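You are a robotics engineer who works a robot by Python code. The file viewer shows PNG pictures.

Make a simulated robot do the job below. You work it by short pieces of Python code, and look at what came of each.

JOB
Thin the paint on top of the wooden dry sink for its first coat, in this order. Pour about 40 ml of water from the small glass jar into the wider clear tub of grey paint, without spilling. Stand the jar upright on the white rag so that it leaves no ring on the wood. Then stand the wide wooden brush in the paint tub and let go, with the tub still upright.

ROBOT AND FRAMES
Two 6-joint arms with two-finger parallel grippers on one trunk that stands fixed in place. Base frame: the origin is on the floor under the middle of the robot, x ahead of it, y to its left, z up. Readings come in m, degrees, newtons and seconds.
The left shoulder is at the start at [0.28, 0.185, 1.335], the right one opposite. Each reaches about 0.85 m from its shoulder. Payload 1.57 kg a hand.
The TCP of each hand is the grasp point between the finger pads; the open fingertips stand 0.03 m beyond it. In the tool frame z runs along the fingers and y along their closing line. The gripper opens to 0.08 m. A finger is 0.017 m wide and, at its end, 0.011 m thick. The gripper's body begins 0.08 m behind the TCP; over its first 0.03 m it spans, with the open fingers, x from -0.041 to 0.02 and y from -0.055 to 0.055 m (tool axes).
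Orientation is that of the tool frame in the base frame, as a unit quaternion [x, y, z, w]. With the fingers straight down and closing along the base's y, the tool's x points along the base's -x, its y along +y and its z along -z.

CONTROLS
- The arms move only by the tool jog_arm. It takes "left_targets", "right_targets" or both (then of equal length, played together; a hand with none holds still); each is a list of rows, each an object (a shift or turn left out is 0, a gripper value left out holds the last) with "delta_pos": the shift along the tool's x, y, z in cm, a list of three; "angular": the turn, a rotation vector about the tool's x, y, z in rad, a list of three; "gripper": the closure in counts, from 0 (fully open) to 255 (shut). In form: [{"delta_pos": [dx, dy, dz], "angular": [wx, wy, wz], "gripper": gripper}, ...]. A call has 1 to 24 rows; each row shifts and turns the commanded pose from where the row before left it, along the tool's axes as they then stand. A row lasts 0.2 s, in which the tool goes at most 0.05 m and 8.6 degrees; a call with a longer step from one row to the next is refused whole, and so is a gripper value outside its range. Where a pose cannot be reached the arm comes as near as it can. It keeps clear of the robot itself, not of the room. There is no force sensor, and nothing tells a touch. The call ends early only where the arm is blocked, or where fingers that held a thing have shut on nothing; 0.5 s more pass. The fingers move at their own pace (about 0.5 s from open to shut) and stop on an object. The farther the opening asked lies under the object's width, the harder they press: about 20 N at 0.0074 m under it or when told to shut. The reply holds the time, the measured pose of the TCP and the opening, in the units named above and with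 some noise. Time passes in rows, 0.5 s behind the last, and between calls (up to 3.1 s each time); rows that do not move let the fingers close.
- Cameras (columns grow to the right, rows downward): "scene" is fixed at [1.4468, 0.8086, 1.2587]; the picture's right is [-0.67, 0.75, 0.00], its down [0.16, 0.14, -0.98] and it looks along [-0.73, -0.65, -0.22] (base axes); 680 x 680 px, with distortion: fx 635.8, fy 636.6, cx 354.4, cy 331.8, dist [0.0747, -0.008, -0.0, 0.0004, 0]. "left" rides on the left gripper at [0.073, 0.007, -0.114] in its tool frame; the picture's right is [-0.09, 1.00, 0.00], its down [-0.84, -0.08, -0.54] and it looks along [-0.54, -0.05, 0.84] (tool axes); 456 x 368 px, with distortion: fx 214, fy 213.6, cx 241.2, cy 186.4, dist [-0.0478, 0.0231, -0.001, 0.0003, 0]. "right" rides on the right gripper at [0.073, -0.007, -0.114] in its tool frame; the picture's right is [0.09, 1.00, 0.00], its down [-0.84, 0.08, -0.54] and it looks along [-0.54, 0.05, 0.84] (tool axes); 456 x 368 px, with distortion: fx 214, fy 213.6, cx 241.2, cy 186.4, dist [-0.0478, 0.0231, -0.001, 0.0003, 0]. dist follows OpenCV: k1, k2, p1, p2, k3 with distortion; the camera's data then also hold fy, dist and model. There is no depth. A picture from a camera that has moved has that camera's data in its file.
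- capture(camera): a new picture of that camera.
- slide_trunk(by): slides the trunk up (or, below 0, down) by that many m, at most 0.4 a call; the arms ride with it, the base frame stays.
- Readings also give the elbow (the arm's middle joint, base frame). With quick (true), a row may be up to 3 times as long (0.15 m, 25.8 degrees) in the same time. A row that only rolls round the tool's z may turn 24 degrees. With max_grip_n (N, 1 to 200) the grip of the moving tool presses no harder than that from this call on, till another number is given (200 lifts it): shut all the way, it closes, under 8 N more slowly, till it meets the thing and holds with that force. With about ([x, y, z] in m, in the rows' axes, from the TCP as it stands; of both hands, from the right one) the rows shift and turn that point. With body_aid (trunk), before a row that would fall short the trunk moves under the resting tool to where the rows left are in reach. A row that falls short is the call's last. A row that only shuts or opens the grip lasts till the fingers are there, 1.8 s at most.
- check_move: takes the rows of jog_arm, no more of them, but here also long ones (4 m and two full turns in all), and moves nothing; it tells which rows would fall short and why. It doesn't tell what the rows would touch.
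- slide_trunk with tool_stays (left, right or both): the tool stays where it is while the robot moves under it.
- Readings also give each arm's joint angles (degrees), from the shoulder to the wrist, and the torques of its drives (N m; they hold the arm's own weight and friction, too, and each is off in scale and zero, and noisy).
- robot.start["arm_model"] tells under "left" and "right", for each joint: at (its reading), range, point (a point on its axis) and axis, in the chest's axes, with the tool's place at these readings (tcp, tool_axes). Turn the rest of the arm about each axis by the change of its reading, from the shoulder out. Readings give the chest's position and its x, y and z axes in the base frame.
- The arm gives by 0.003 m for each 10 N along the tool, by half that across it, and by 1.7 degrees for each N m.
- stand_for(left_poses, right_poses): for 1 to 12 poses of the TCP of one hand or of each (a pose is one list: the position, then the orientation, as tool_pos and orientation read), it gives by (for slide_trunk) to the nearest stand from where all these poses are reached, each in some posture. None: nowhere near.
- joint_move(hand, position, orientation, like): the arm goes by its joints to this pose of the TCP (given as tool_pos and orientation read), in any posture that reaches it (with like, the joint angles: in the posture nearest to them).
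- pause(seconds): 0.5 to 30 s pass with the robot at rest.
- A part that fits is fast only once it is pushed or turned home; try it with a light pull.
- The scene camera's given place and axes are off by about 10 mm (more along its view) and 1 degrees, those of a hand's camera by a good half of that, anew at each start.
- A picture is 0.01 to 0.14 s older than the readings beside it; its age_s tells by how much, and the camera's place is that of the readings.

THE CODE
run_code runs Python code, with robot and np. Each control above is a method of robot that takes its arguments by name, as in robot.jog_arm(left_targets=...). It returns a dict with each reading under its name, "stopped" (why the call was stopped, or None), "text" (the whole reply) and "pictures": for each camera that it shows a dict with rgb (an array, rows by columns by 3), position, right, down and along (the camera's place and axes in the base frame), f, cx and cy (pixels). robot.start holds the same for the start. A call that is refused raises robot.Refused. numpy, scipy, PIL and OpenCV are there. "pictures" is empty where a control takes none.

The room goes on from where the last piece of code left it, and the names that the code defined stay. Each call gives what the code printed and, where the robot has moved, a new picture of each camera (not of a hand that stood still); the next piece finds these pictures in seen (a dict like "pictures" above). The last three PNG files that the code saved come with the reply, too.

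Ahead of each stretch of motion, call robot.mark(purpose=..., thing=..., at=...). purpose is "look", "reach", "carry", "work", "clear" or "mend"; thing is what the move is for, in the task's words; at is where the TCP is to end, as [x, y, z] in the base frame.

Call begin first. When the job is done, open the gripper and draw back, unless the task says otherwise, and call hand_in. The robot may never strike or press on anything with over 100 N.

Request:
begin()

```text
The code runs in /workdir/runs/start0.
clock: 0.0
left_tool_pos: [0.554, 0.2886, 1.2505]
left_orientation: [0.0, 1.0, -0.001, -0.001]
left_width: 0.0801
left_joint angles: [20.9, 5.2, 0.0, 130.5, 0.0, 44.3, -20.9]
left_joint torques: [0.07, -9.08, 0.1, -5.92, 0.02, 0.05, -0.01]
left_elbow: [0.3417, 0.2078, 1.6589]
right_tool_pos: [0.5506, -0.2546, 1.2423]
right_orientation: [0.001, 1.0, 0.0, 0.0]
right_width: 0.0799
right_joint angles: [14.4, 4.3, 0.0, 133.7, 0.0, 42.0, -14.4]
right_joint torques: [-0.4, -8.41, -0.86, -5.36, 0.06, 0.15, 0.05]
right_elbow: [0.337, -0.2001, 1.6616]
trunk travel left (down, up): [-0.93, 0.06]
chest position: [0.2796, 0.0007, 1.3354]
chest axes: [[1.0, -0.0002, -0.0001], [0.0002, 1.0, 0.0], [0.0001, 0.0, 1.0]]
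at 0 s; pictures: scene, right, left
```

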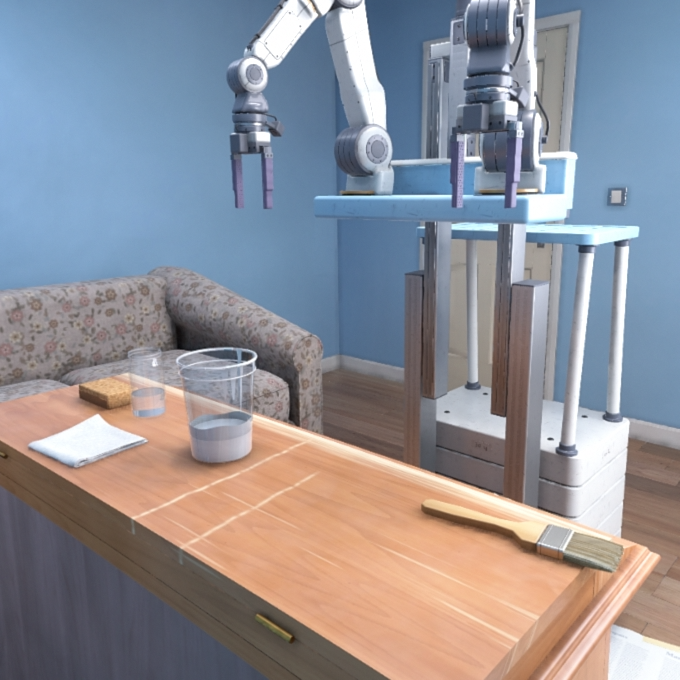

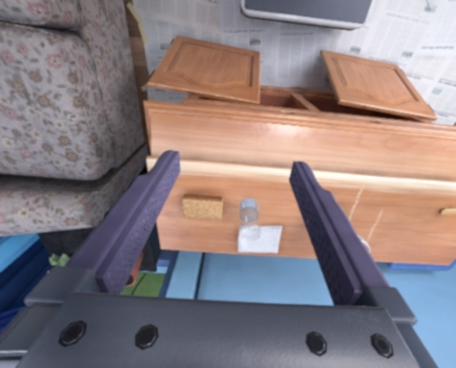

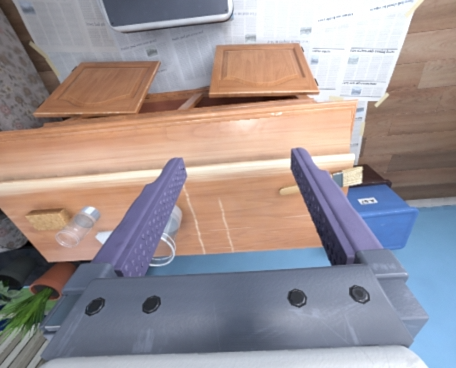

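```python
import json
from PIL import Image
s=robot.start
for k,v in s.items():
    if k not in('pictures','text'): print(k,v)
for c,p in s['pictures'].items():
    print(c,{k:v for k,v in p.items() if k!='rgb'})
def save(img,name,box=None,k=3):
    im=Image.fromarray(np.asarray(img).astype(np.uint8))
    if box: im=im.crop(box)
    im=im.resize((int(im.width*k),int(im.height*k)),Image.BICUBIC); im.save(name)
save(s['pictures']['scene']['rgb'],'a.png',(0,320,340,540),4)
save(s['pictures']['right']['rgb'],'b.png',None,3)
save(s['pictures']['left']['rgb'],'c.png',None,3)
```

```text
stopped None
clock 0.0
left_tool_pos [0.554, 0.2886, 1.2505]
left_orientation [0.0, 1.0, -0.001, -0.001]
left_width 0.0801
left_joint angles [20.9, 5.2, 0.0, 130.5, 0.0, 44.3, -20.9]
left_joint torques [0.07, -9.08, 0.1, -5.92, 0.02, 0.05, -0.01]
left_elbow [0.3417, 0.2078, 1.6589]
right_tool_pos [0.5506, -0.2546, 1.2423]
right_orientation [0.001, 1.0, 0.0, 0.0]
right_width 0.0799
right_joint angles [14.4, 4.3, 0.0, 133.7, 0.0, 42.0, -14.4]
right_joint torques [-0.4, -8.41, -0.86, -5.36, 0.06, 0.15, 0.05]
right_elbow [0.337, -0.2001, 1.6616]
trunk travel left (down, up) [-0.93, 0.06]
chest position [0.2796, 0.0007, 1.3354]
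chest axes [[1.0, -0.0002, -0.0001], [0.0002, 1.0, 0.0], [0.0001, 0.0, 1.0]]
arm_model {'left': {'at': [20.86, 5.21, 0.0, 130.54, -0.01, 44.26, -20.87], 'range': [[-112.0, 112.0], [-18.0, 155.0], [0.0, 0.0], [2.0, 147.0], [-164.0, 164.0], [-115.0, 115.0], [-172.0, 172.0]], 'point': [[-0.0001, 0.185, -0.1007], [-0.0001, 0.185, -0.0007], [0.0083, 0.1882, 0.0975], [0.0608, 0.2082, 0.3233], [0.1453, 0.2404, 0.2813], [0.2746, 0.2897, 0.1394], [0.2746, 0.2897, 0.0694]], 'axis': [[-0.0001, 0.0, 1.0], [-0.3561, 0.9344, 0.0], [0.0, 0.0, 0.0], [-0.3561, 0.9344, 0.0], [-0.6521, -0.2485, 0.7162], [-0.356, 0.9345, 0.0001], [0.0, 0.0, 1.0]], 'slides': [False, False, False, False, False, False, False], 'tcp': [0.2745, 0.2897, -0.0856], 'tool_axes': [[-1.0, 0.0002, 0.0001], [0.0002, 1.0, 0.0], [0.0, 0.0, -1.0]]}, 'right': {'at': [14.41, 4.27, 0.0, 133.75, -0.01, 41.98, -14.4], 'range': [[-112.0, 112.0], [-18.0, 155.0], [0.0, 0.0], [2.0, 147.0], [-164.0, 164.0], [-115.0, 115.0], [-172.0, 172.0]], 'point': [[-0.0001, -0.185, -0.1007], [-0.0001, -0.185, -0.0007], [0.007, -0.1868, 0.0976], [0.0578, -0.1999, 0.3244], [0.1438, -0.222, 0.2788], [0.2722, -0.255, 0.1315], [0.2722, -0.255, 0.0615]], 'axis': [[0.0001, 0.0, -1.0], [0.2489, 0.9685, 0.0], [0.0, 0.0, 0.0], [0.2489, 0.9685, 0.0], [0.6479, -0.1665, -0.7433], [0.2488, 0.9685, 0.0], [0.0001, -0.0001, -1.0]], 'slides': [False, False, False, False, False, False, False], 'tcp': [0.2722, -0.255, -0.0935], 'tool_axes': [[-1.0, 0.0002, -0.0001], [0.0002, 1.0, -0.0001], [0.0001, -0.0001, -1.0]]}}
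scene {'position': array([1.4468, 0.8086, 1.2587]), 'right': array([-0.6662,  0.7458,  0.    ]), 'down': array([ 0.1609,  0.1437, -0.9765]), 'along': array([-0.7282, -0.6505, -0.2157]), 'f': 635.8, 'cx': 354.4, 'cy': 331.8, 'fy': 636.6, 'dist': array([ 0.0747, -0.008 , -0.    ,  0.0004,  0.    ]), 'model': 'radial', 'age_s': 0.079}
right {'position': array([ 0.4794, -0.2627,  1.3562]), 'right': array([-0.0907,  0.9959,  0.0021]), 'down': array([0.8363, 0.075 , 0.5432]), 'along': array([ 0.5408,  0.051 , -0.8396]), 'f': 214.0, 'cx': 241.2, 'cy': 186.4, 'fy': 213.6, 'dist': array([-0.0478,  0.0231, -0.001 ,  0.0003,  0.    ]), 'model': 'radial', 'age_s': 0.027}
left {'position': array([0.4822, 0.296 , 1.3653]), 'right': array([ 9.250e-02,  9.957e-01, -3.000e-04]), 'down': array([ 0.8375, -0.0776,  0.5409]), 'along': array([ 0.5386, -0.0503, -0.8411]), 'f': 214.0, 'cx': 241.2, 'cy': 186.4, 'fy': 213.6, 'dist': array([-0.0478,  0.0231, -0.001 ,  0.0003,  0.    ]), 'model': 'radial', 'age_s': 0.025}
at 0 s; pictures: a.png, b.png, c.png
```

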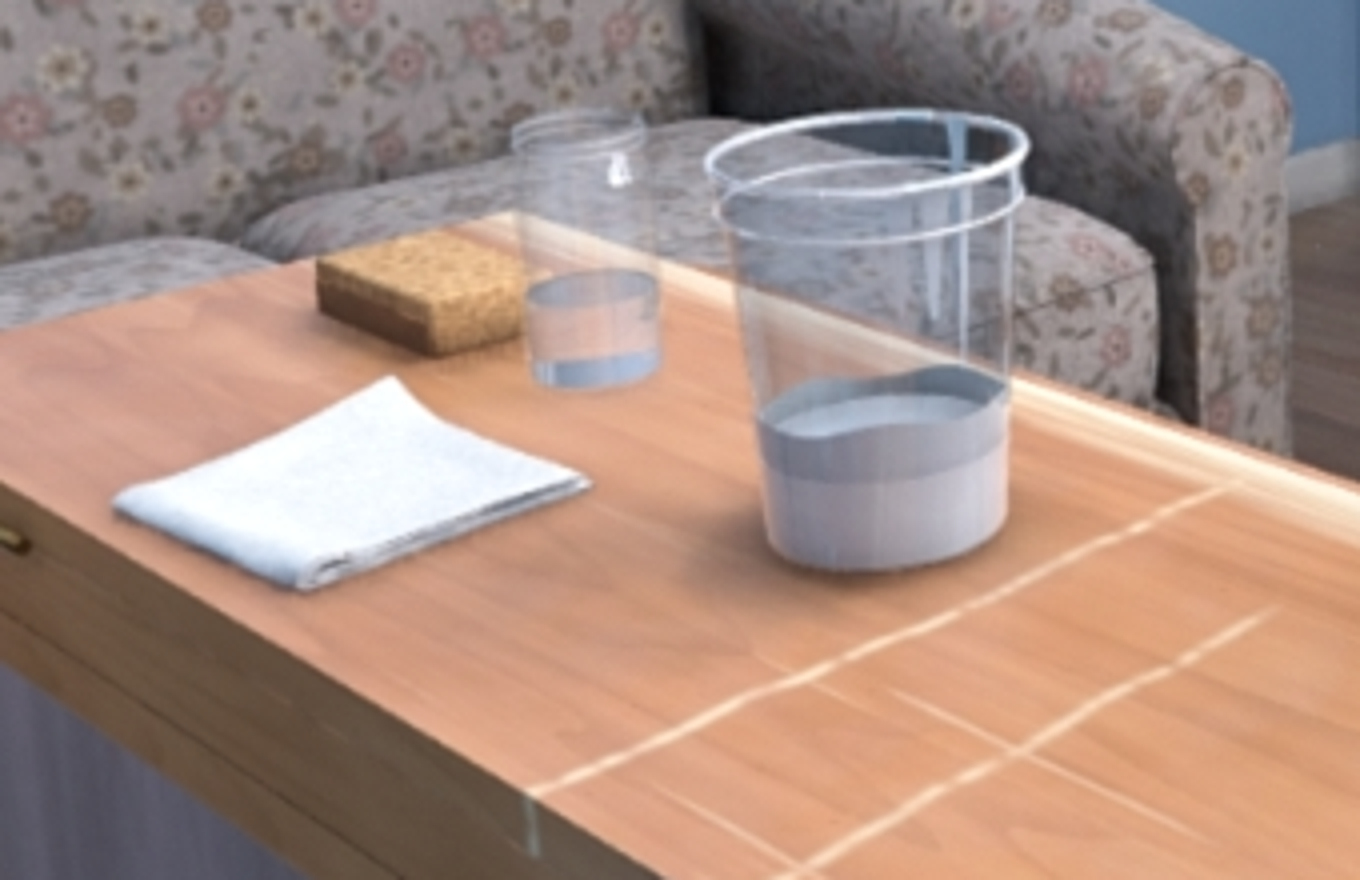

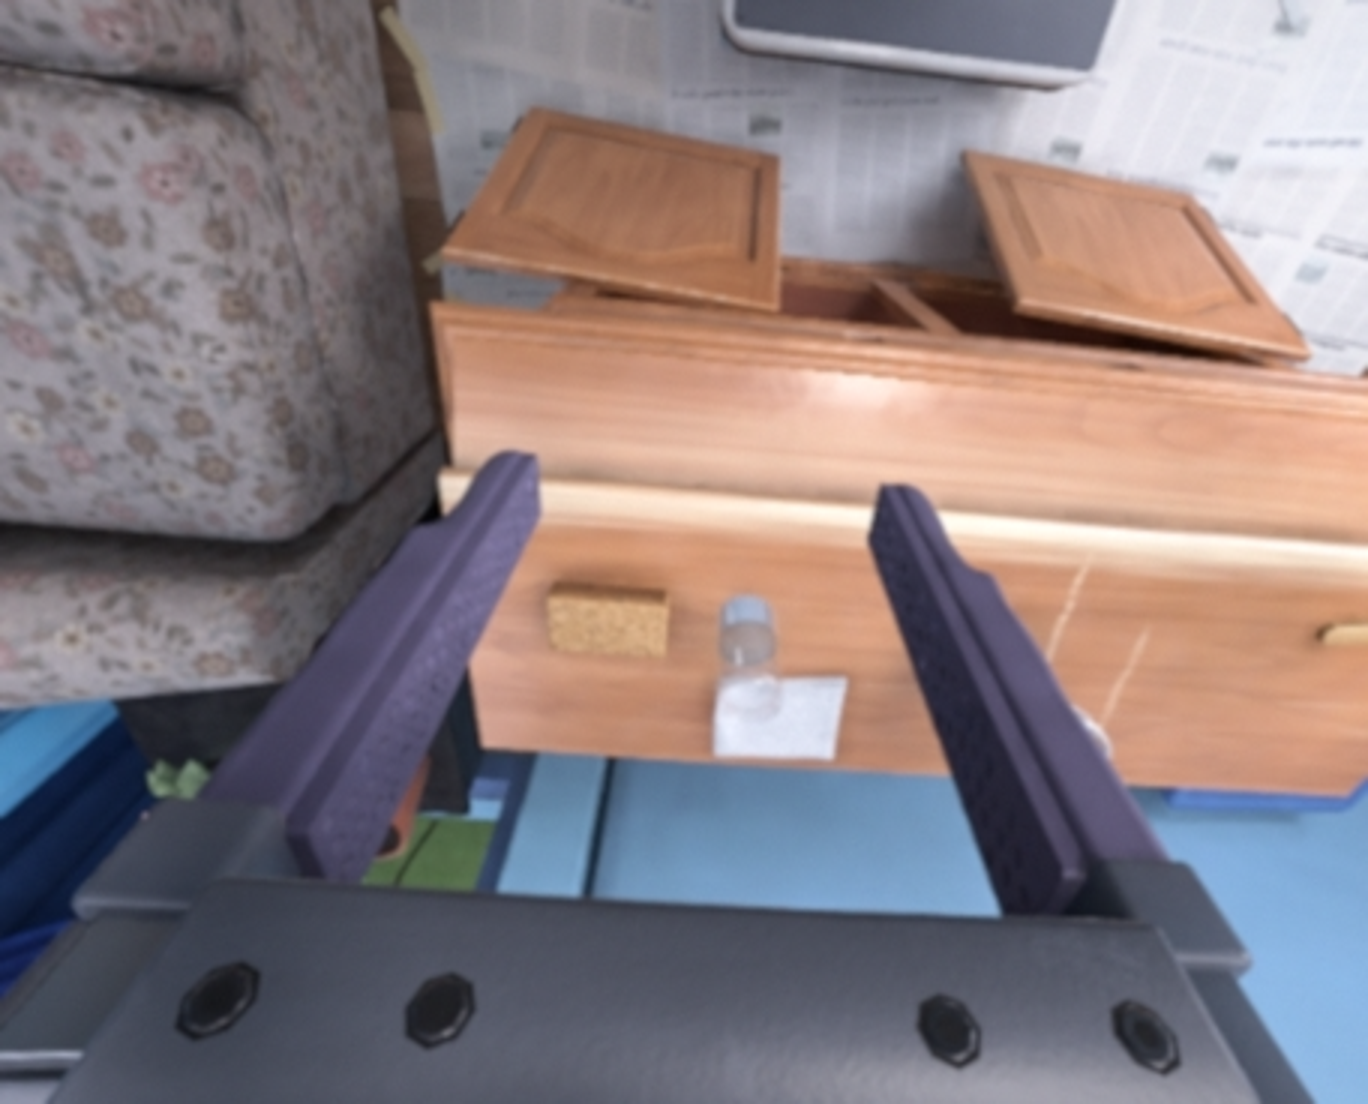

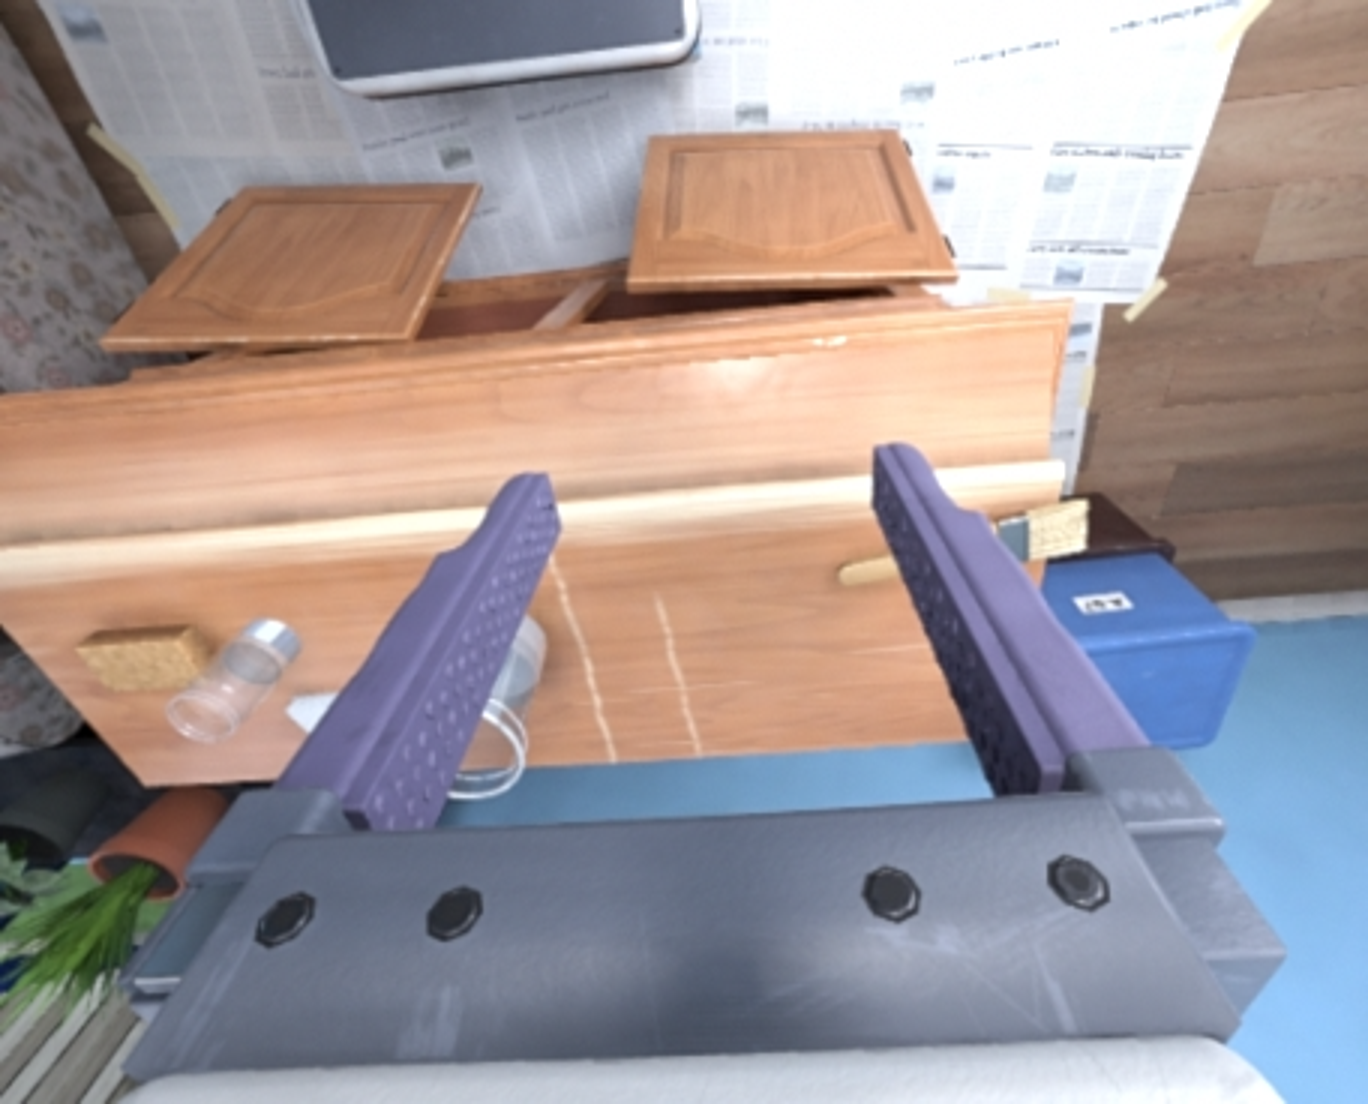

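```python
import cv2
from scipy.spatial.transform import Rotation as Rot
from scipy.optimize import least_squares
def Kof(p): return np.array([[p['f'],0,p['cx']],[0,p['fy'],p['cy']],[0,0,1.]])
def Rof(p): return np.array([p['right'],p['down'],p['along']],float).T
def ray(p,uv):
    n=cv2.undistortPoints(np.array([[uv]],float),Kof(p),np.array(p['dist'],float)).reshape(2)
    d=Rof(p)@np.array([n[0],n[1],1.]); return np.array(p['position'],float),d/np.linalg.norm(d)
def proj(p,X):
    X=np.atleast_2d(X).astype(float)
    Xc=(X-np.array(p['position']))@Rof(p)
    uv,_=cv2.projectPoints(Xc,np.zeros(3),np.zeros(3),Kof(p),np.array(p['dist'],float))
    return uv.reshape(-1,2)
def onz(p,uv,z):
    o,d=ray(p,uv); return o+d*(z-o[2])/d[2]
def tri(obs):
    A=np.zeros((3,3));b=np.zeros(3);rs=[ray(p,uv) for p,uv in obs]
    for o,d in rs:
        M=np.eye(3)-np.outer(d,d);A+=M;b+=M@o
    X=np.linalg.solve(A,b)
    return X,[float(np.linalg.norm(np.cross(X-o,d))) for o,d in rs]
def cap(c,n=6):
    ims=[]
    for i in range(n):
        r=robot.capture(camera=c); p=r['pictures'][c]; ims.append(p['rgb'].astype(float))
    q=dict(p); q['rgb']=np.mean(ims,0); q['clock']=r.get('clock'); return q
from PIL import ImageDraw
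def zoom(p,name,box,k=8,grid=10,pts=None,lines=None,gain=None):
    a=np.asarray(p['rgb'],float)
    if gain:
        c=a[box[1]:box[3],box[0]:box[2]]; m=c.mean((0,1)); a=(a-m)*gain+140
    im=Image.fromarray(np.clip(a,0,255).astype(np.uint8)).crop(box)
    im=im.resize((im.width*k,im.height*k),Image.BICUBIC); d=ImageDraw.Draw(im)
    T=lambda u,v:((u-box[0]+.5)*k,(v-box[1]+.5)*k)
    if grid:
        for u in range(-(-box[0]//grid)*grid,box[2],grid):
            x,_=T(u,0); d.line([(x,0),(x,10)],fill='red'); d.text((x+2,10),str(u),fill='red')
            for v in range(-(-box[1]//grid)*grid,box[3],grid):
                x,y=T(u,v); d.ellipse([x-1,y-1,x+1,y+1],fill='red')
        for v in range(-(-box[1]//grid)*grid,box[3],grid):
            _,y=T(0,v); d.line([(0,y),(10,y)],fill='red'); d.text((12,y-5),str(v),fill='red')
    if pts is not None:
        for u,v in pts:
            x,y=T(u,v); d.ellipse([x-1.5,y-1.5,x+1.5,y+1.5],fill='lime')
    if lines is not None:
        for L in lines: d.line([T(u,v) for u,v in L],fill='lime')
    im.save(name)
S0=cap('scene');R0=cap('right');L0=cap('left')
print(L0['clock'])
zoom(S0,'a.png',(110,335,270,475),8)
zoom(S0,'b.png',(410,480,670,600),5)
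zoom(L0,'c.png',(265,135,385,215),10)
```

```text
None
at 0 s; pictures: a.png, b.png, c.png
```

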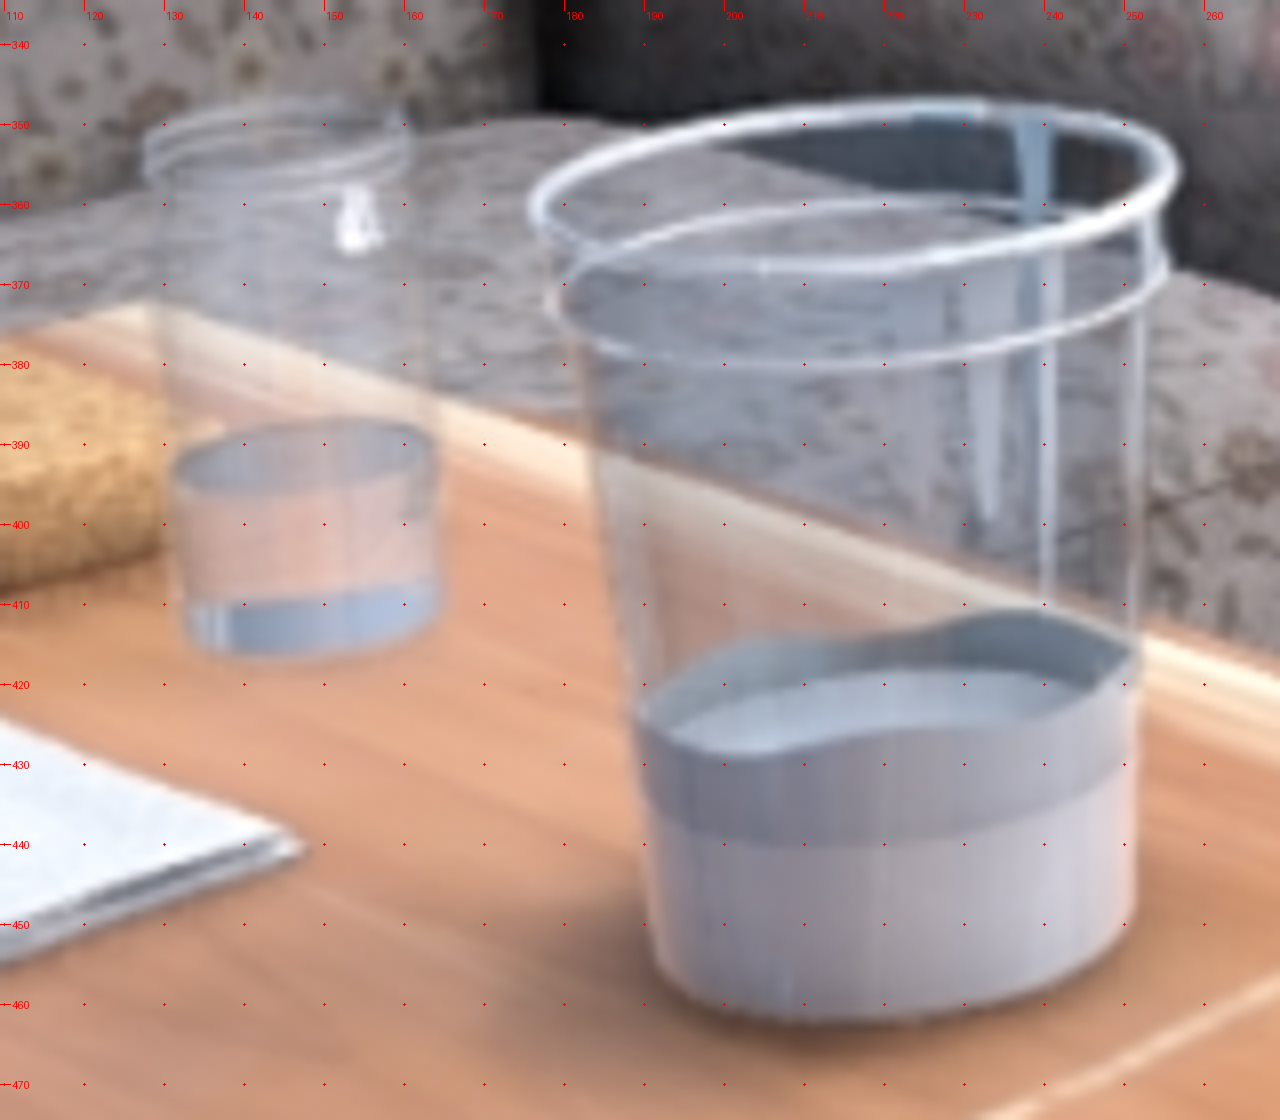

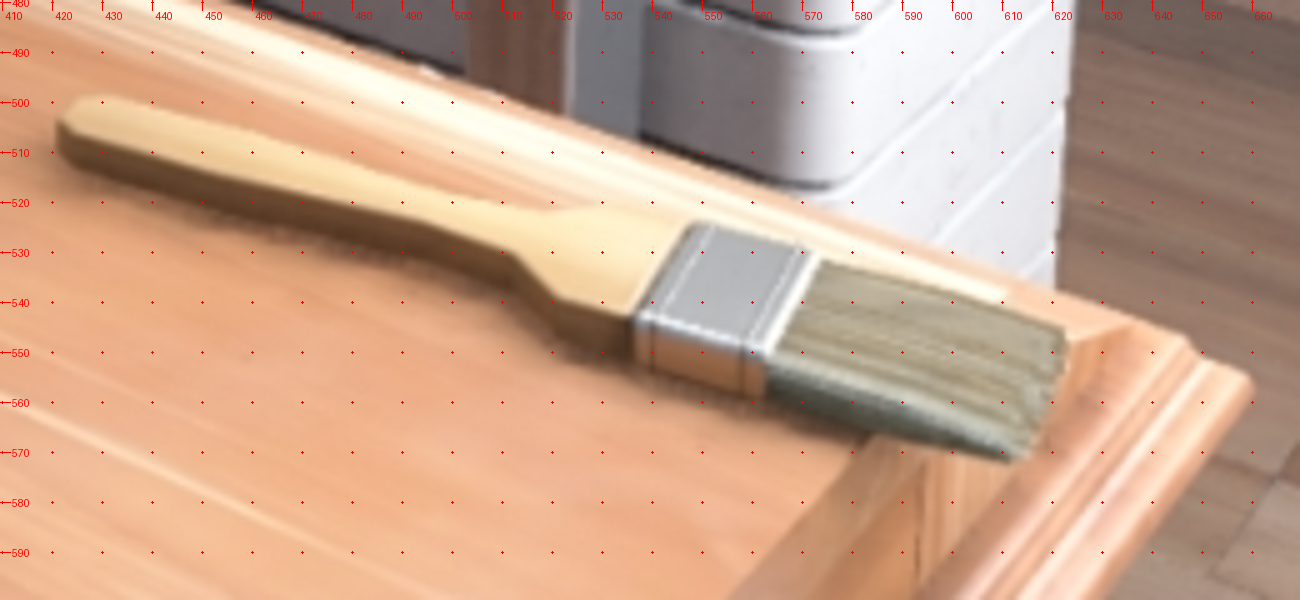

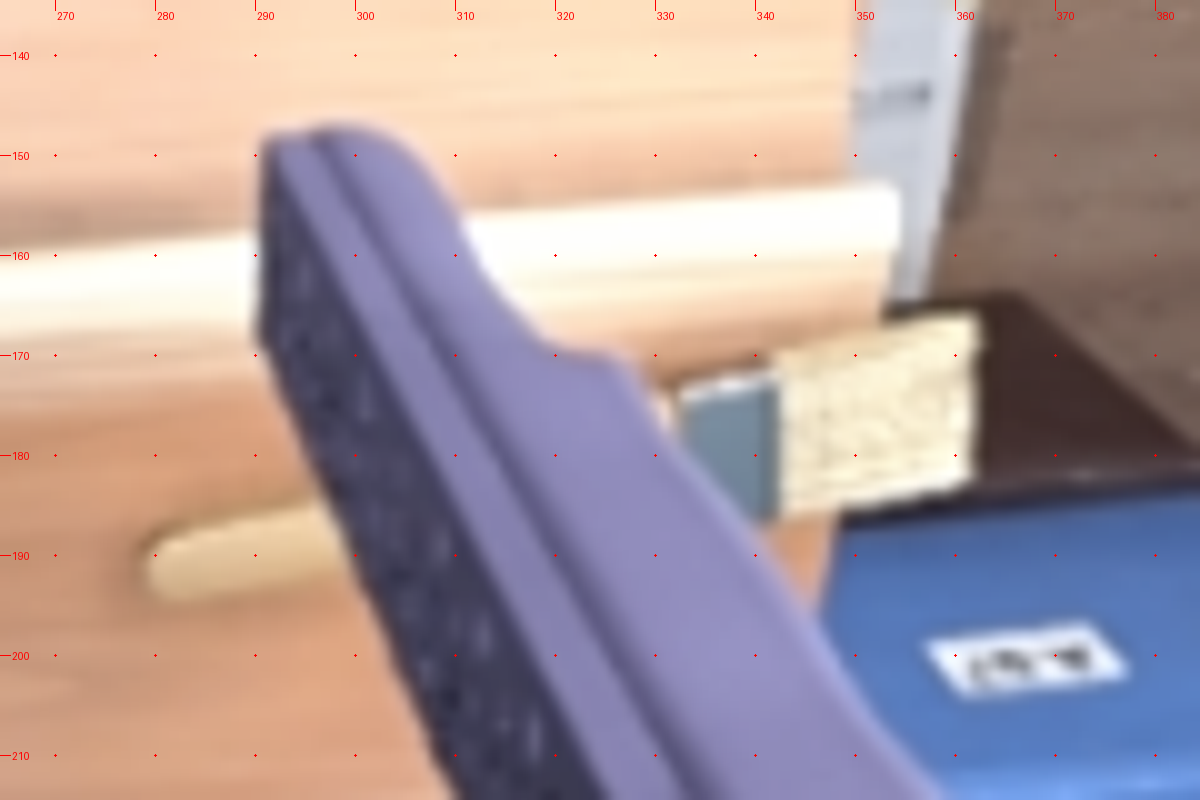

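```python
zoom(R0,'a.png',(140,150,300,270),8)
zoom(L0,'b.png',(15,170,255,280),6)
zoom(S0,'c.png',(0,340,200,490),7)
```

```text
at 0 s; pictures: a.png, b.png, c.png
```

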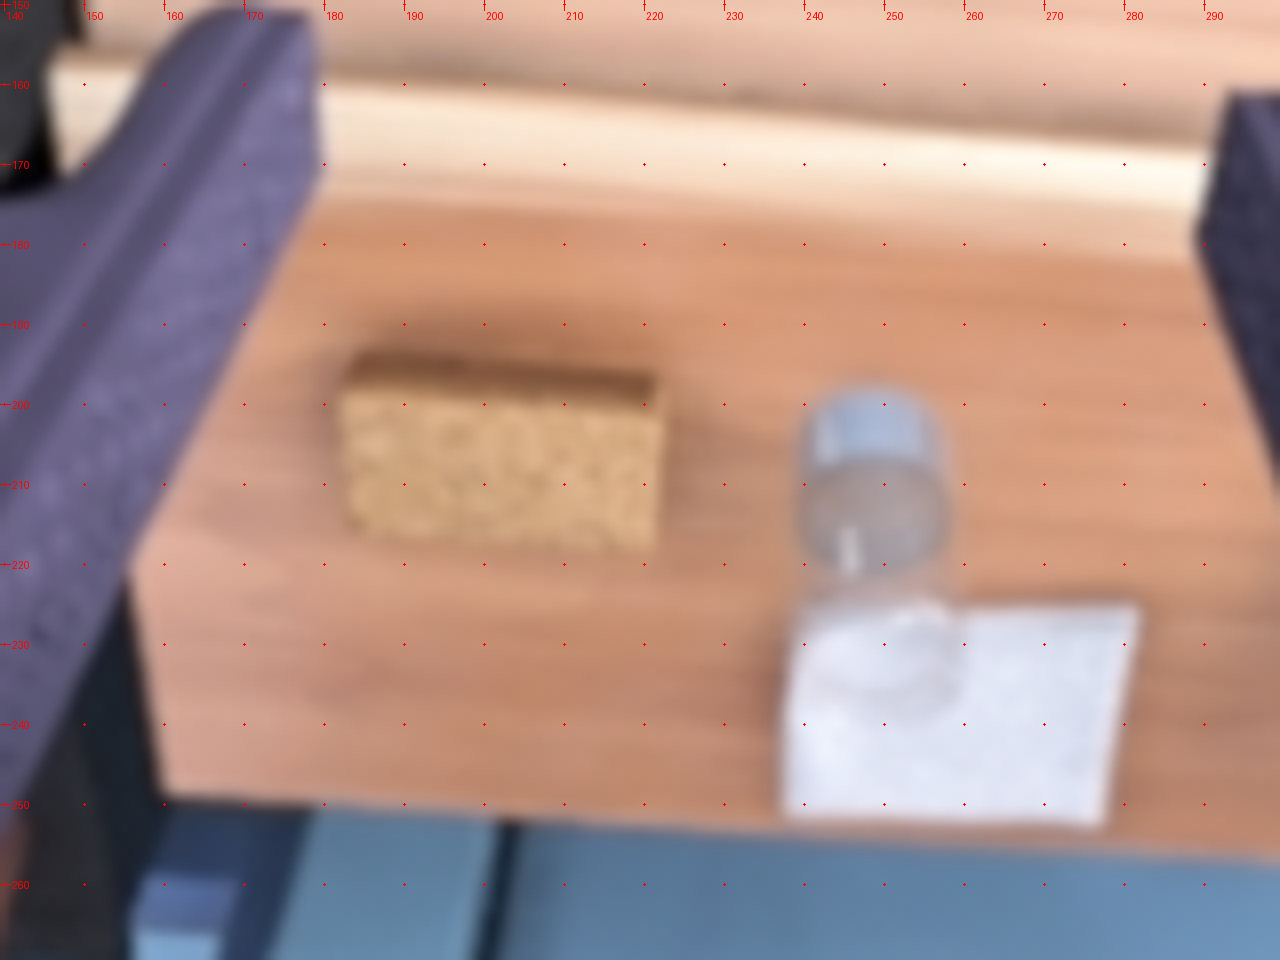

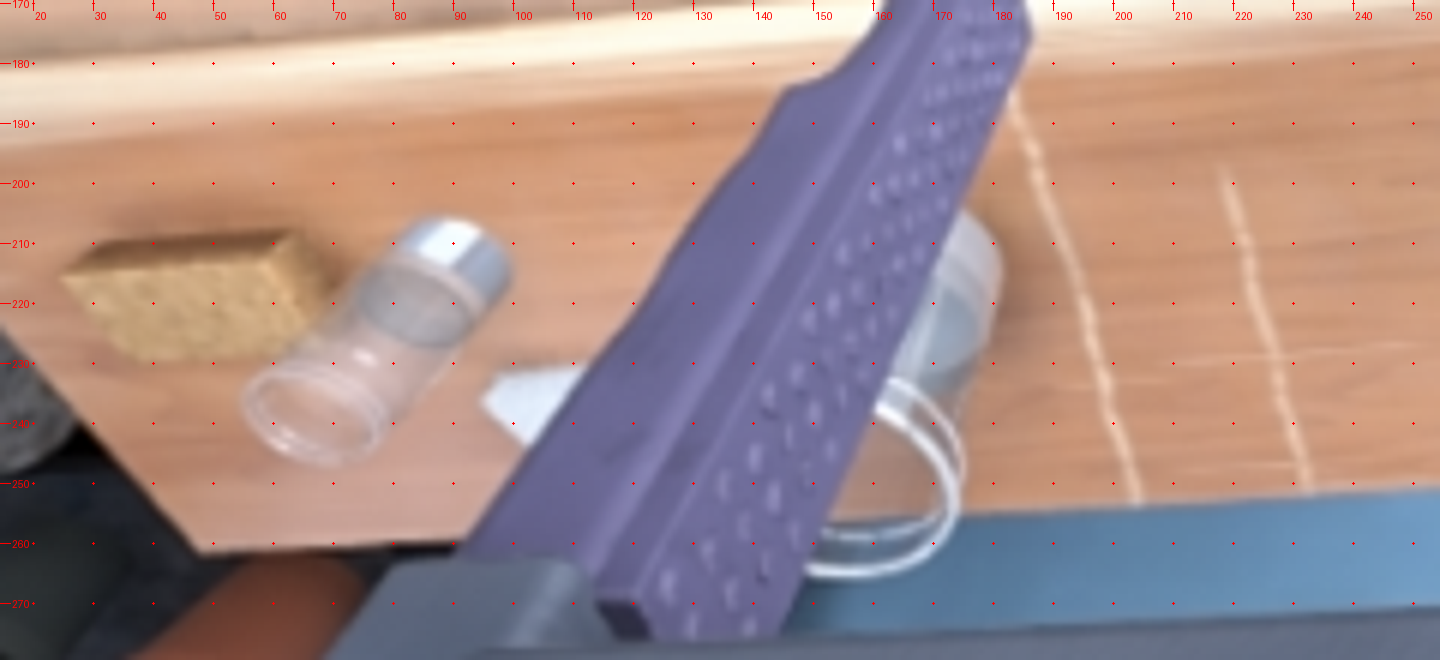

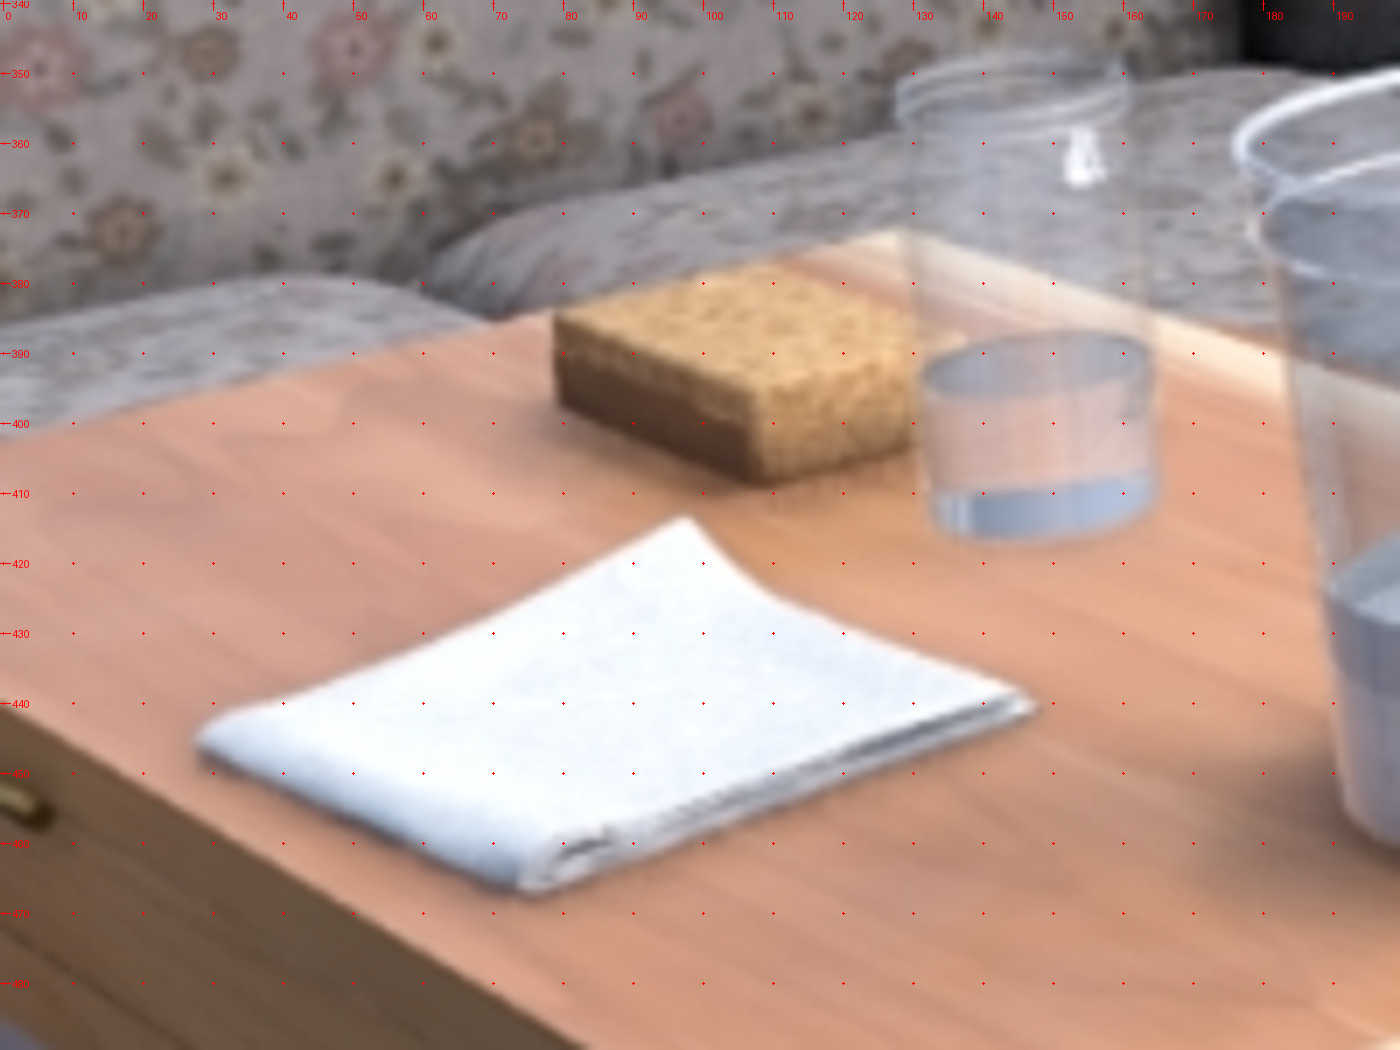

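```python
zoom(R0,'a.png',(330,160,456,280),9)
zoom(S0,'b.png',(215,110,545,230),4)
zoom(S0,'c.png',(120,420,340,580),6)
```

```text
at 0 s; pictures: a.png, b.png, c.png
```

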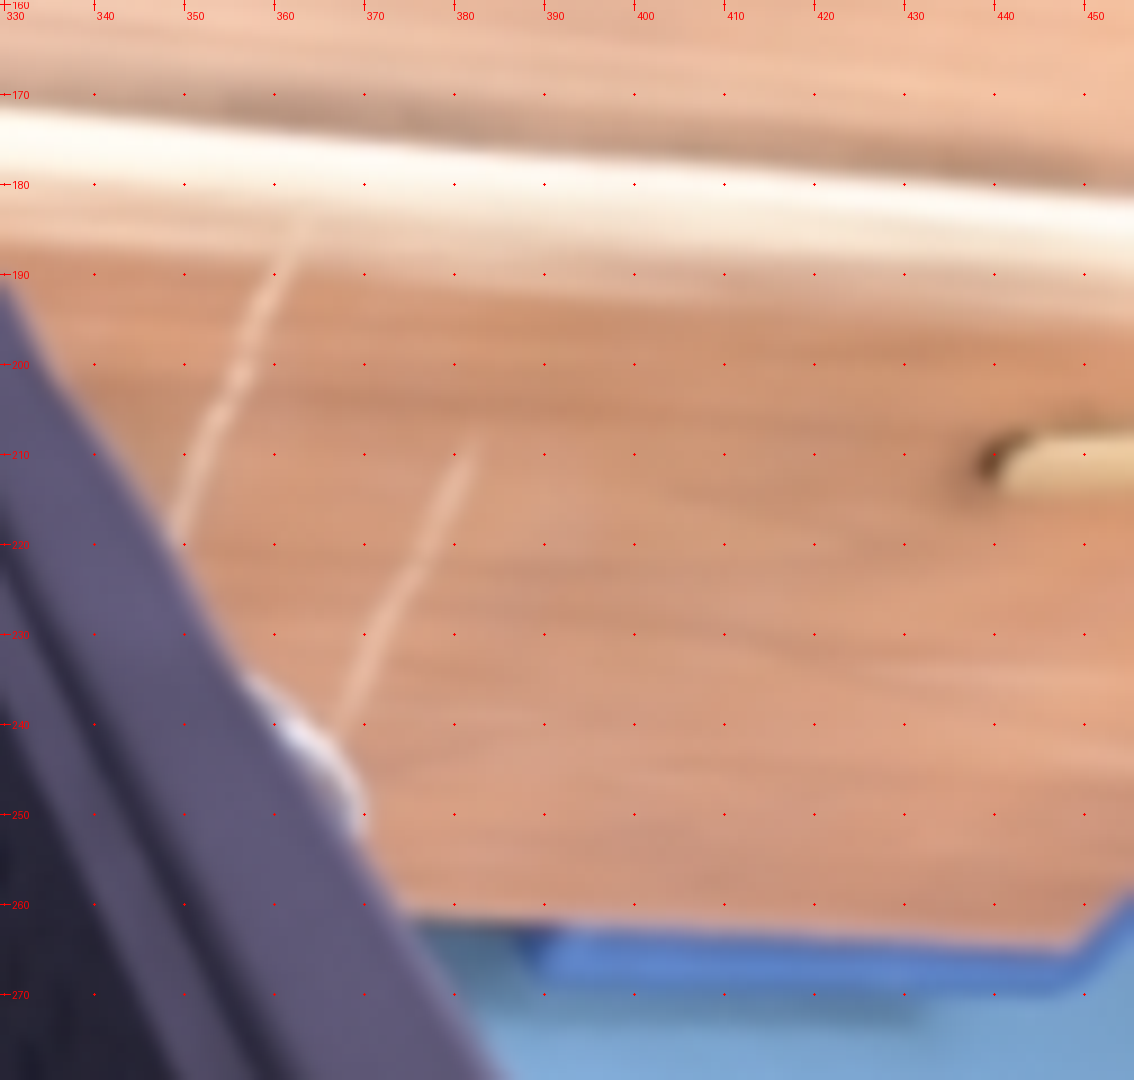

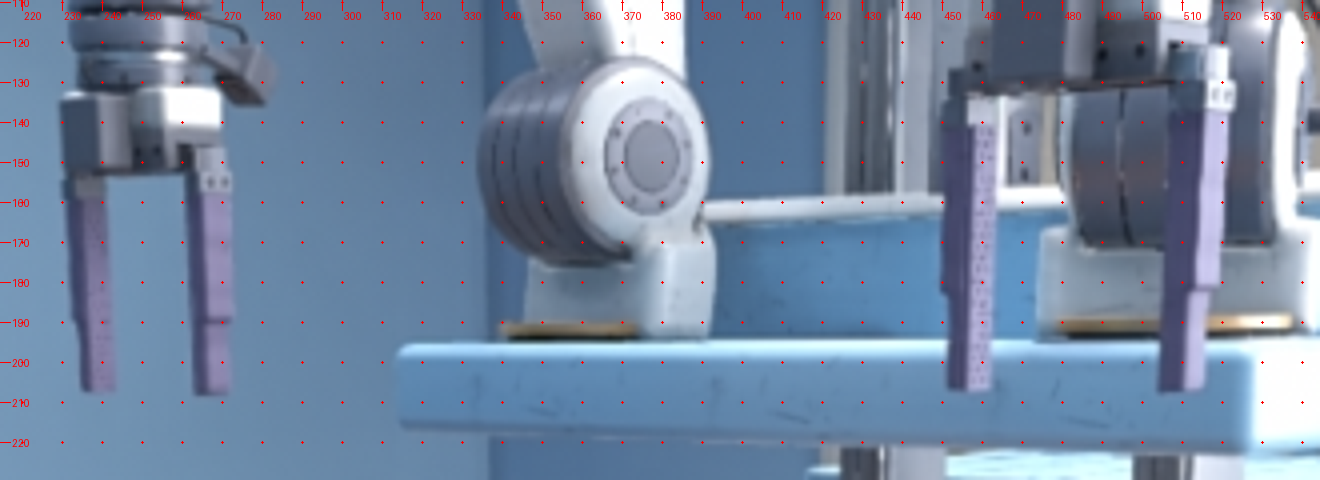

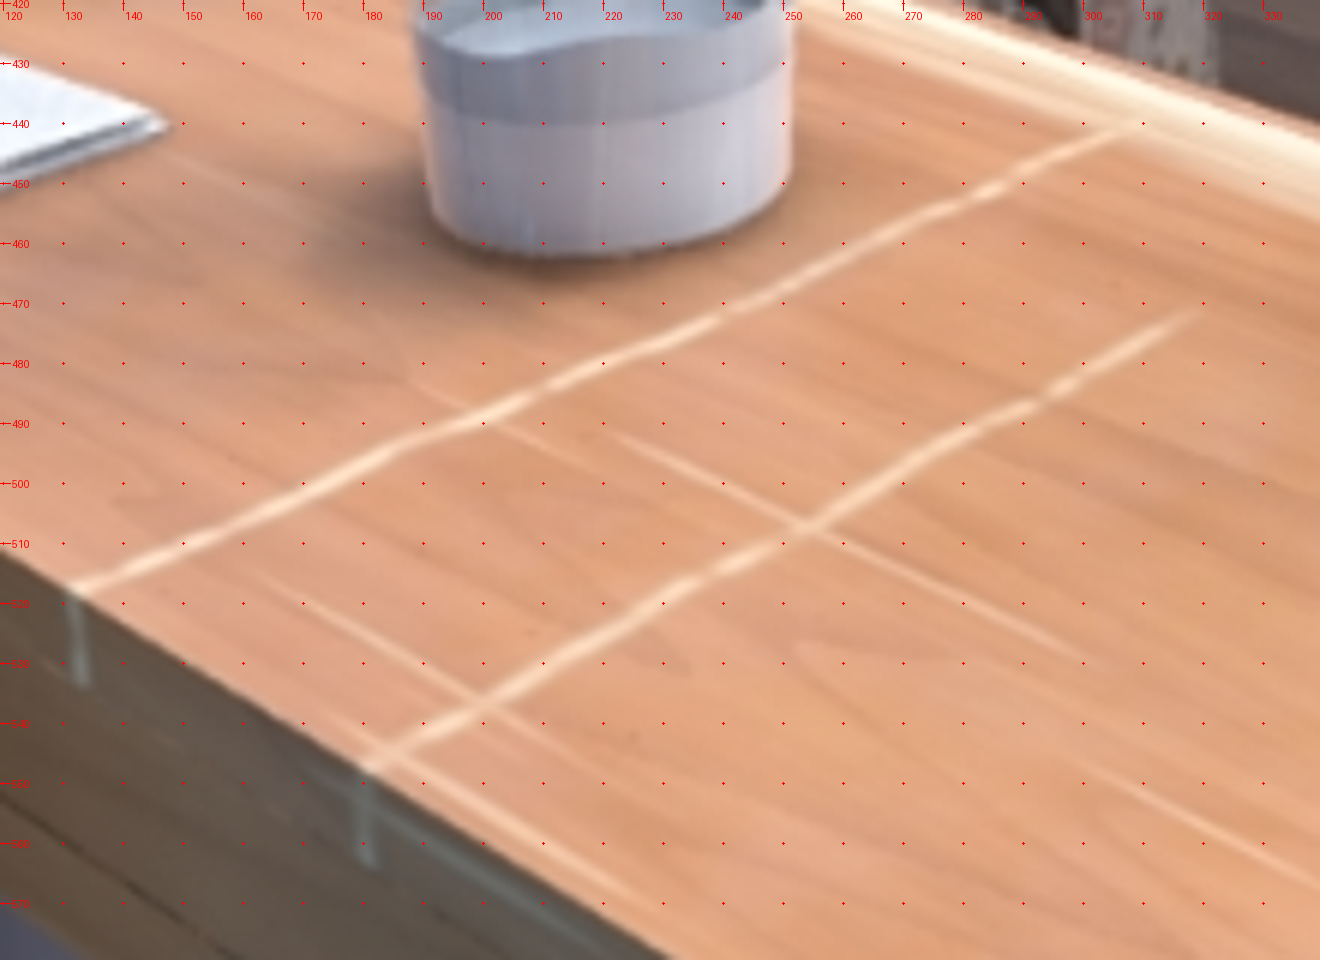

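```python
def corr(p,e):
    q=dict(p); R=Rof(p); U,_,Vt=np.linalg.svd(R); R=U@Vt
    q['position']=np.array(p['position'])+R@e[:3]; R2=R@Rot.from_rotvec(e[3:]).as_matrix()
    q['right'],q['down'],q['along']=R2.T; return q
PIC={'S0':('scene',S0),'L0':('left',L0),'R0':('right',R0)}
# name: (height over table or None, [(pic,uv,sigma)])
LM={
'scrA':(0,[('S0',(131.5,517.5),.7),('L0',(204,253.5),.6)]),
'scrB':(0,[('S0',(180,547.5),.7),('L0',(232.7,251.7),.6)]),
'scrX':(0,[('S0',(254,507),.7),('L0',(226.8,228.3),.6)]),
'scrE':(0,[('S0',(319,471.3),2),('L0',(218.3,197),1.2),('R0',(383,208),1.2)]),
'tFR':(0,[('R0',(160,248.8),.6),('L0',(47.5,261.7),.6)]),
'tNR':(0,[('S0',(127.5,372.3),1),('R0',(145.5,157),1)]),
'ragNL':(None,[('S0',(147.5,440.5),1),('R0',(282,225.3),.7)]),
'ragFL':(None,[('S0',(74,464.5),1.5),('R0',(277.5,252.7),.7)]),
'ragFR':(None,[('S0',(28,445),1.5),('R0',(237.5,251.5),.7)]),
'ckFR':(None,[('S0',(78.5,384.3),.7),('R0',(183,216.3),.7),('L0',(36,229.3),1)]),
'ckFL':(None,[('S0',(107,395),1),('R0',(221.3,218.5),.7)]),
'ckNR':(None,[('R0',(182,198.5),.7),('L0',(24.8,216),.7)]),
'ckNL':(None,[('R0',(222.5,201),.7),('L0',(59,212.3),.7)]),
'hEnd':(None,[('S0',(423,501.5),1.5),('L0',(279,191.5),.7),('R0',(441,211.5),1)]),
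'brN':(None,[('S0',(622.5,545.5),1),('L0',(362.3,166),.7)]),
'brF':(None,[('S0',(614,571),1),('L0',(361.8,182.5),.7)]),
'feNR':(None,[('S0',(548.5,524),1),('L0',(332.5,173.5),.7)]),
'feNL':(None,[('S0',(573.5,530.5),1),('L0',(342,171.8),.7)]),
'feFL':(None,[('S0',(562.5,550.5),1),('L0',(342.5,186),.7)]),
}
def T(pos,q): return np.array(pos,float),Rot.from_quat(q).as_matrix()
pl,Rl=T(s['left_tool_pos'],s['left_orientation']);pr,Rr=T(s['right_tool_pos'],s['right_orientation'])
KN=[('S0',pr+Rr@[0,-.0455,.03],(239,207.3),.7),('S0',pr+Rr@[0,.0455,.03],(267.3,208.2),.7),
('S0',pl+Rl@[0,-.0455,.03],(457,207),.8),('S0',pl+Rl@[0,.0455,.03],(509.7,207.3),.8),
('L0',pl+Rl@[.0085,.04,.03],(290.7,148.3),2),('L0',pl+Rl@[-.0085,.04,.03],(290,168.5),2),
('L0',pl+Rl@[.0085,-.04,.03],(182.5,158),2),('L0',pl+Rl@[-.0085,-.04,.03],(186.5,176),2),
('R0',pr+Rr@[.0085,-.04,.03],(178.5,151.5),2),('R0',pr+Rr@[-.0085,-.04,.03],(180,171),2),
('R0',pr+Rr@[.0085,.04,.03],(293,161.3),2),('R0',pr+Rr@[-.0085,.04,.03],(289,179),2)]
for n,X,uv,sg in KN: print(n,proj(PIC[n][1],X).round(1),uv)
CI={'scene':0,'left':1,'right':2}
def BA(verbose=True):
    names=list(LM); X0=[tri([(PIC[n][1],uv) for n,uv,_ in LM[k][1]])[0] for k in names]
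    def res(x):
        E=x[:18].reshape(3,6); zt=x[18]; P=x[19:].reshape(-1,3); r=[]
        C={n:corr(p,E[CI[c]]) for n,(c,p) in PIC.items()}
        r+=list(E[0]/[.007,.007,.012,.012,.012,.012])
        for i in(1,2): r+=list(E[i]/[.004,.004,.006,.007,.007,.007])
        for k,X in zip(names,P):
            h,ob=LM[k]
            if h is not None: r.append((X[2]-zt-h)/.0005)
            for n,uv,sg in ob: r+=list((proj(C[n],X)[0]-uv)/sg)
        for n,X,uv,sg in KN: r+=list((proj(C[n],X)[0]-uv)/sg)
        return np.array(r)
    o=least_squares(res,np.r_[np.zeros(18),X0[0][2],np.ravel(X0)],loss='soft_l1',x_scale=.01)
    E=o.x[:18].reshape(3,6); P=dict(zip(names,o.x[19:].reshape(-1,3)))
    if verbose:
        cov=np.linalg.inv(o.jac.T@o.jac)
        print('cost',o.cost,'zt',o.x[18],'+-',cov[18,18]**.5); print(E.round(4))
        for k in names: print(k,P[k].round(4),[(proj(corr(PIC[n][1],E[CI[PIC[n][0]]]),P[k])[0]-uv).round(1).tolist() for n,uv,_ in LM[k][1]])
        for n,X,uv,sg in KN: print(n,(proj(corr(PIC[n][1],E[CI[PIC[n][0]]]),X)[0]-uv).round(1))
    return E,o.x[18],P
E,zt,P=BA()
```

```text
S0 [[248.4 212.5]] (239, 207.3)
S0 [[276.4 213.6]] (267.3, 208.2)
S0 [[462.1 214.8]] (457, 207)
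S0 [[513.9 216.1]] (509.7, 207.3)
L0 [[294.1 147.9]] (290.7, 148.3)
L0 [[293.3 168.5]] (290, 168.5)
L0 [[185.5 157.3]] (182.5, 158)
L0 [[190.5 177. ]] (186.5, 176)
R0 [[188.7 147.2]] (178.5, 151.5)
R0 [[189.5 168. ]] (180, 171)
R0 [[298.1 156.5]] (293, 161.3)
R0 [[293.  176.3]] (289, 179)
cost 9.792162847578687 zt 0.8578578015492877 +- 0.002676289360358574
[[-0.0035  0.004   0.0185 -0.0036  0.0125  0.011 ]
 [ 0.0018  0.0006 -0.      0.0048  0.0045 -0.0005]
 [ 0.005  -0.003   0.0063  0.0013  0.0004 -0.0006]]
scrA [1.0728 0.1136 0.858 ] [[0.0, 0.2], [-0.1, -0.2]]
scrB [1.0736 0.2165 0.8578] [[-0.0, -0.1], [0.1, 0.0]]
scrX [0.9607 0.2096 0.8578] [[0.0, 0.0], [-0.1, 0.1]]
scrE [0.8344 0.201  0.8579] [[-0.2, 0.2], [0.0, -0.2], [0.1, 0.0]]
tFR [ 1.0725 -0.4805  0.8579] [[-0.1, -0.1], [0.1, 0.1]]
tNR [ 0.7356 -0.4789  0.8578] [[0.8, -0.5], [-0.4, 2.2]]
ragNL [ 0.9274 -0.0887  0.859 ] [[0.2, 0.1], [-0.1, 0.1]]
ragFL [ 1.0487 -0.0803  0.8638] [[0.0, 0.0], [-0.0, 0.0]]
ragFR [ 1.0556 -0.2158  0.8613] [[-0.6, -0.5], [0.2, -0.3]]
ckFR [ 0.8906 -0.3841  0.8859] [[-0.2, -0.1], [0.3, -0.7], [-0.1, 0.7]]
ckFL [ 0.8914 -0.2762  0.8866] [[0.1, 0.1], [-0.1, 0.1]]
ckNR [ 0.834  -0.3851  0.8828] [[-0.0, 0.4], [-0.0, -0.4]]
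ckNL [ 0.8314 -0.2754  0.8824] [[0.0, -0.0], [0.0, 0.0]]
hEnd [0.8259 0.375  0.8669] [[0.1, 0.0], [-0.1, 0.0], [-0.0, 0.0]]
brN [0.765  0.5946 0.867 ] [[0.2, -0.0], [-0.2, 0.1]]
brF [0.8178 0.6041 0.8664] [[0.3, -0.1], [-0.4, 0.1]]
feNR [0.7793 0.5175 0.8693] [[0.0, -0.0], [-0.0, 0.0]]
feNL [0.7756 0.5443 0.8698] [[-0.6, 0.1], [0.8, -0.2]]
feFL [0.8218 0.5518 0.8694] [[-0.2, 0.0], [0.3, -0.1]]
S0 [-0.1  0.2]
S0 [0.2 0. ]
S0 [-0.1 -0.2]
S0 [0.  0.1]
L0 [-0.1 -0.1]
L0 [-0.1  0.3]
L0 [-0.4 -0.5]
L0 [0.7 1.2]
R0 [ 0.6 -1.4]
R0 [0.6 0.6]
R0 [ 0.3 -1.5]
R0 [-0.7  1.2]
at 0 s; pictures: none, as the robot has not moved
```

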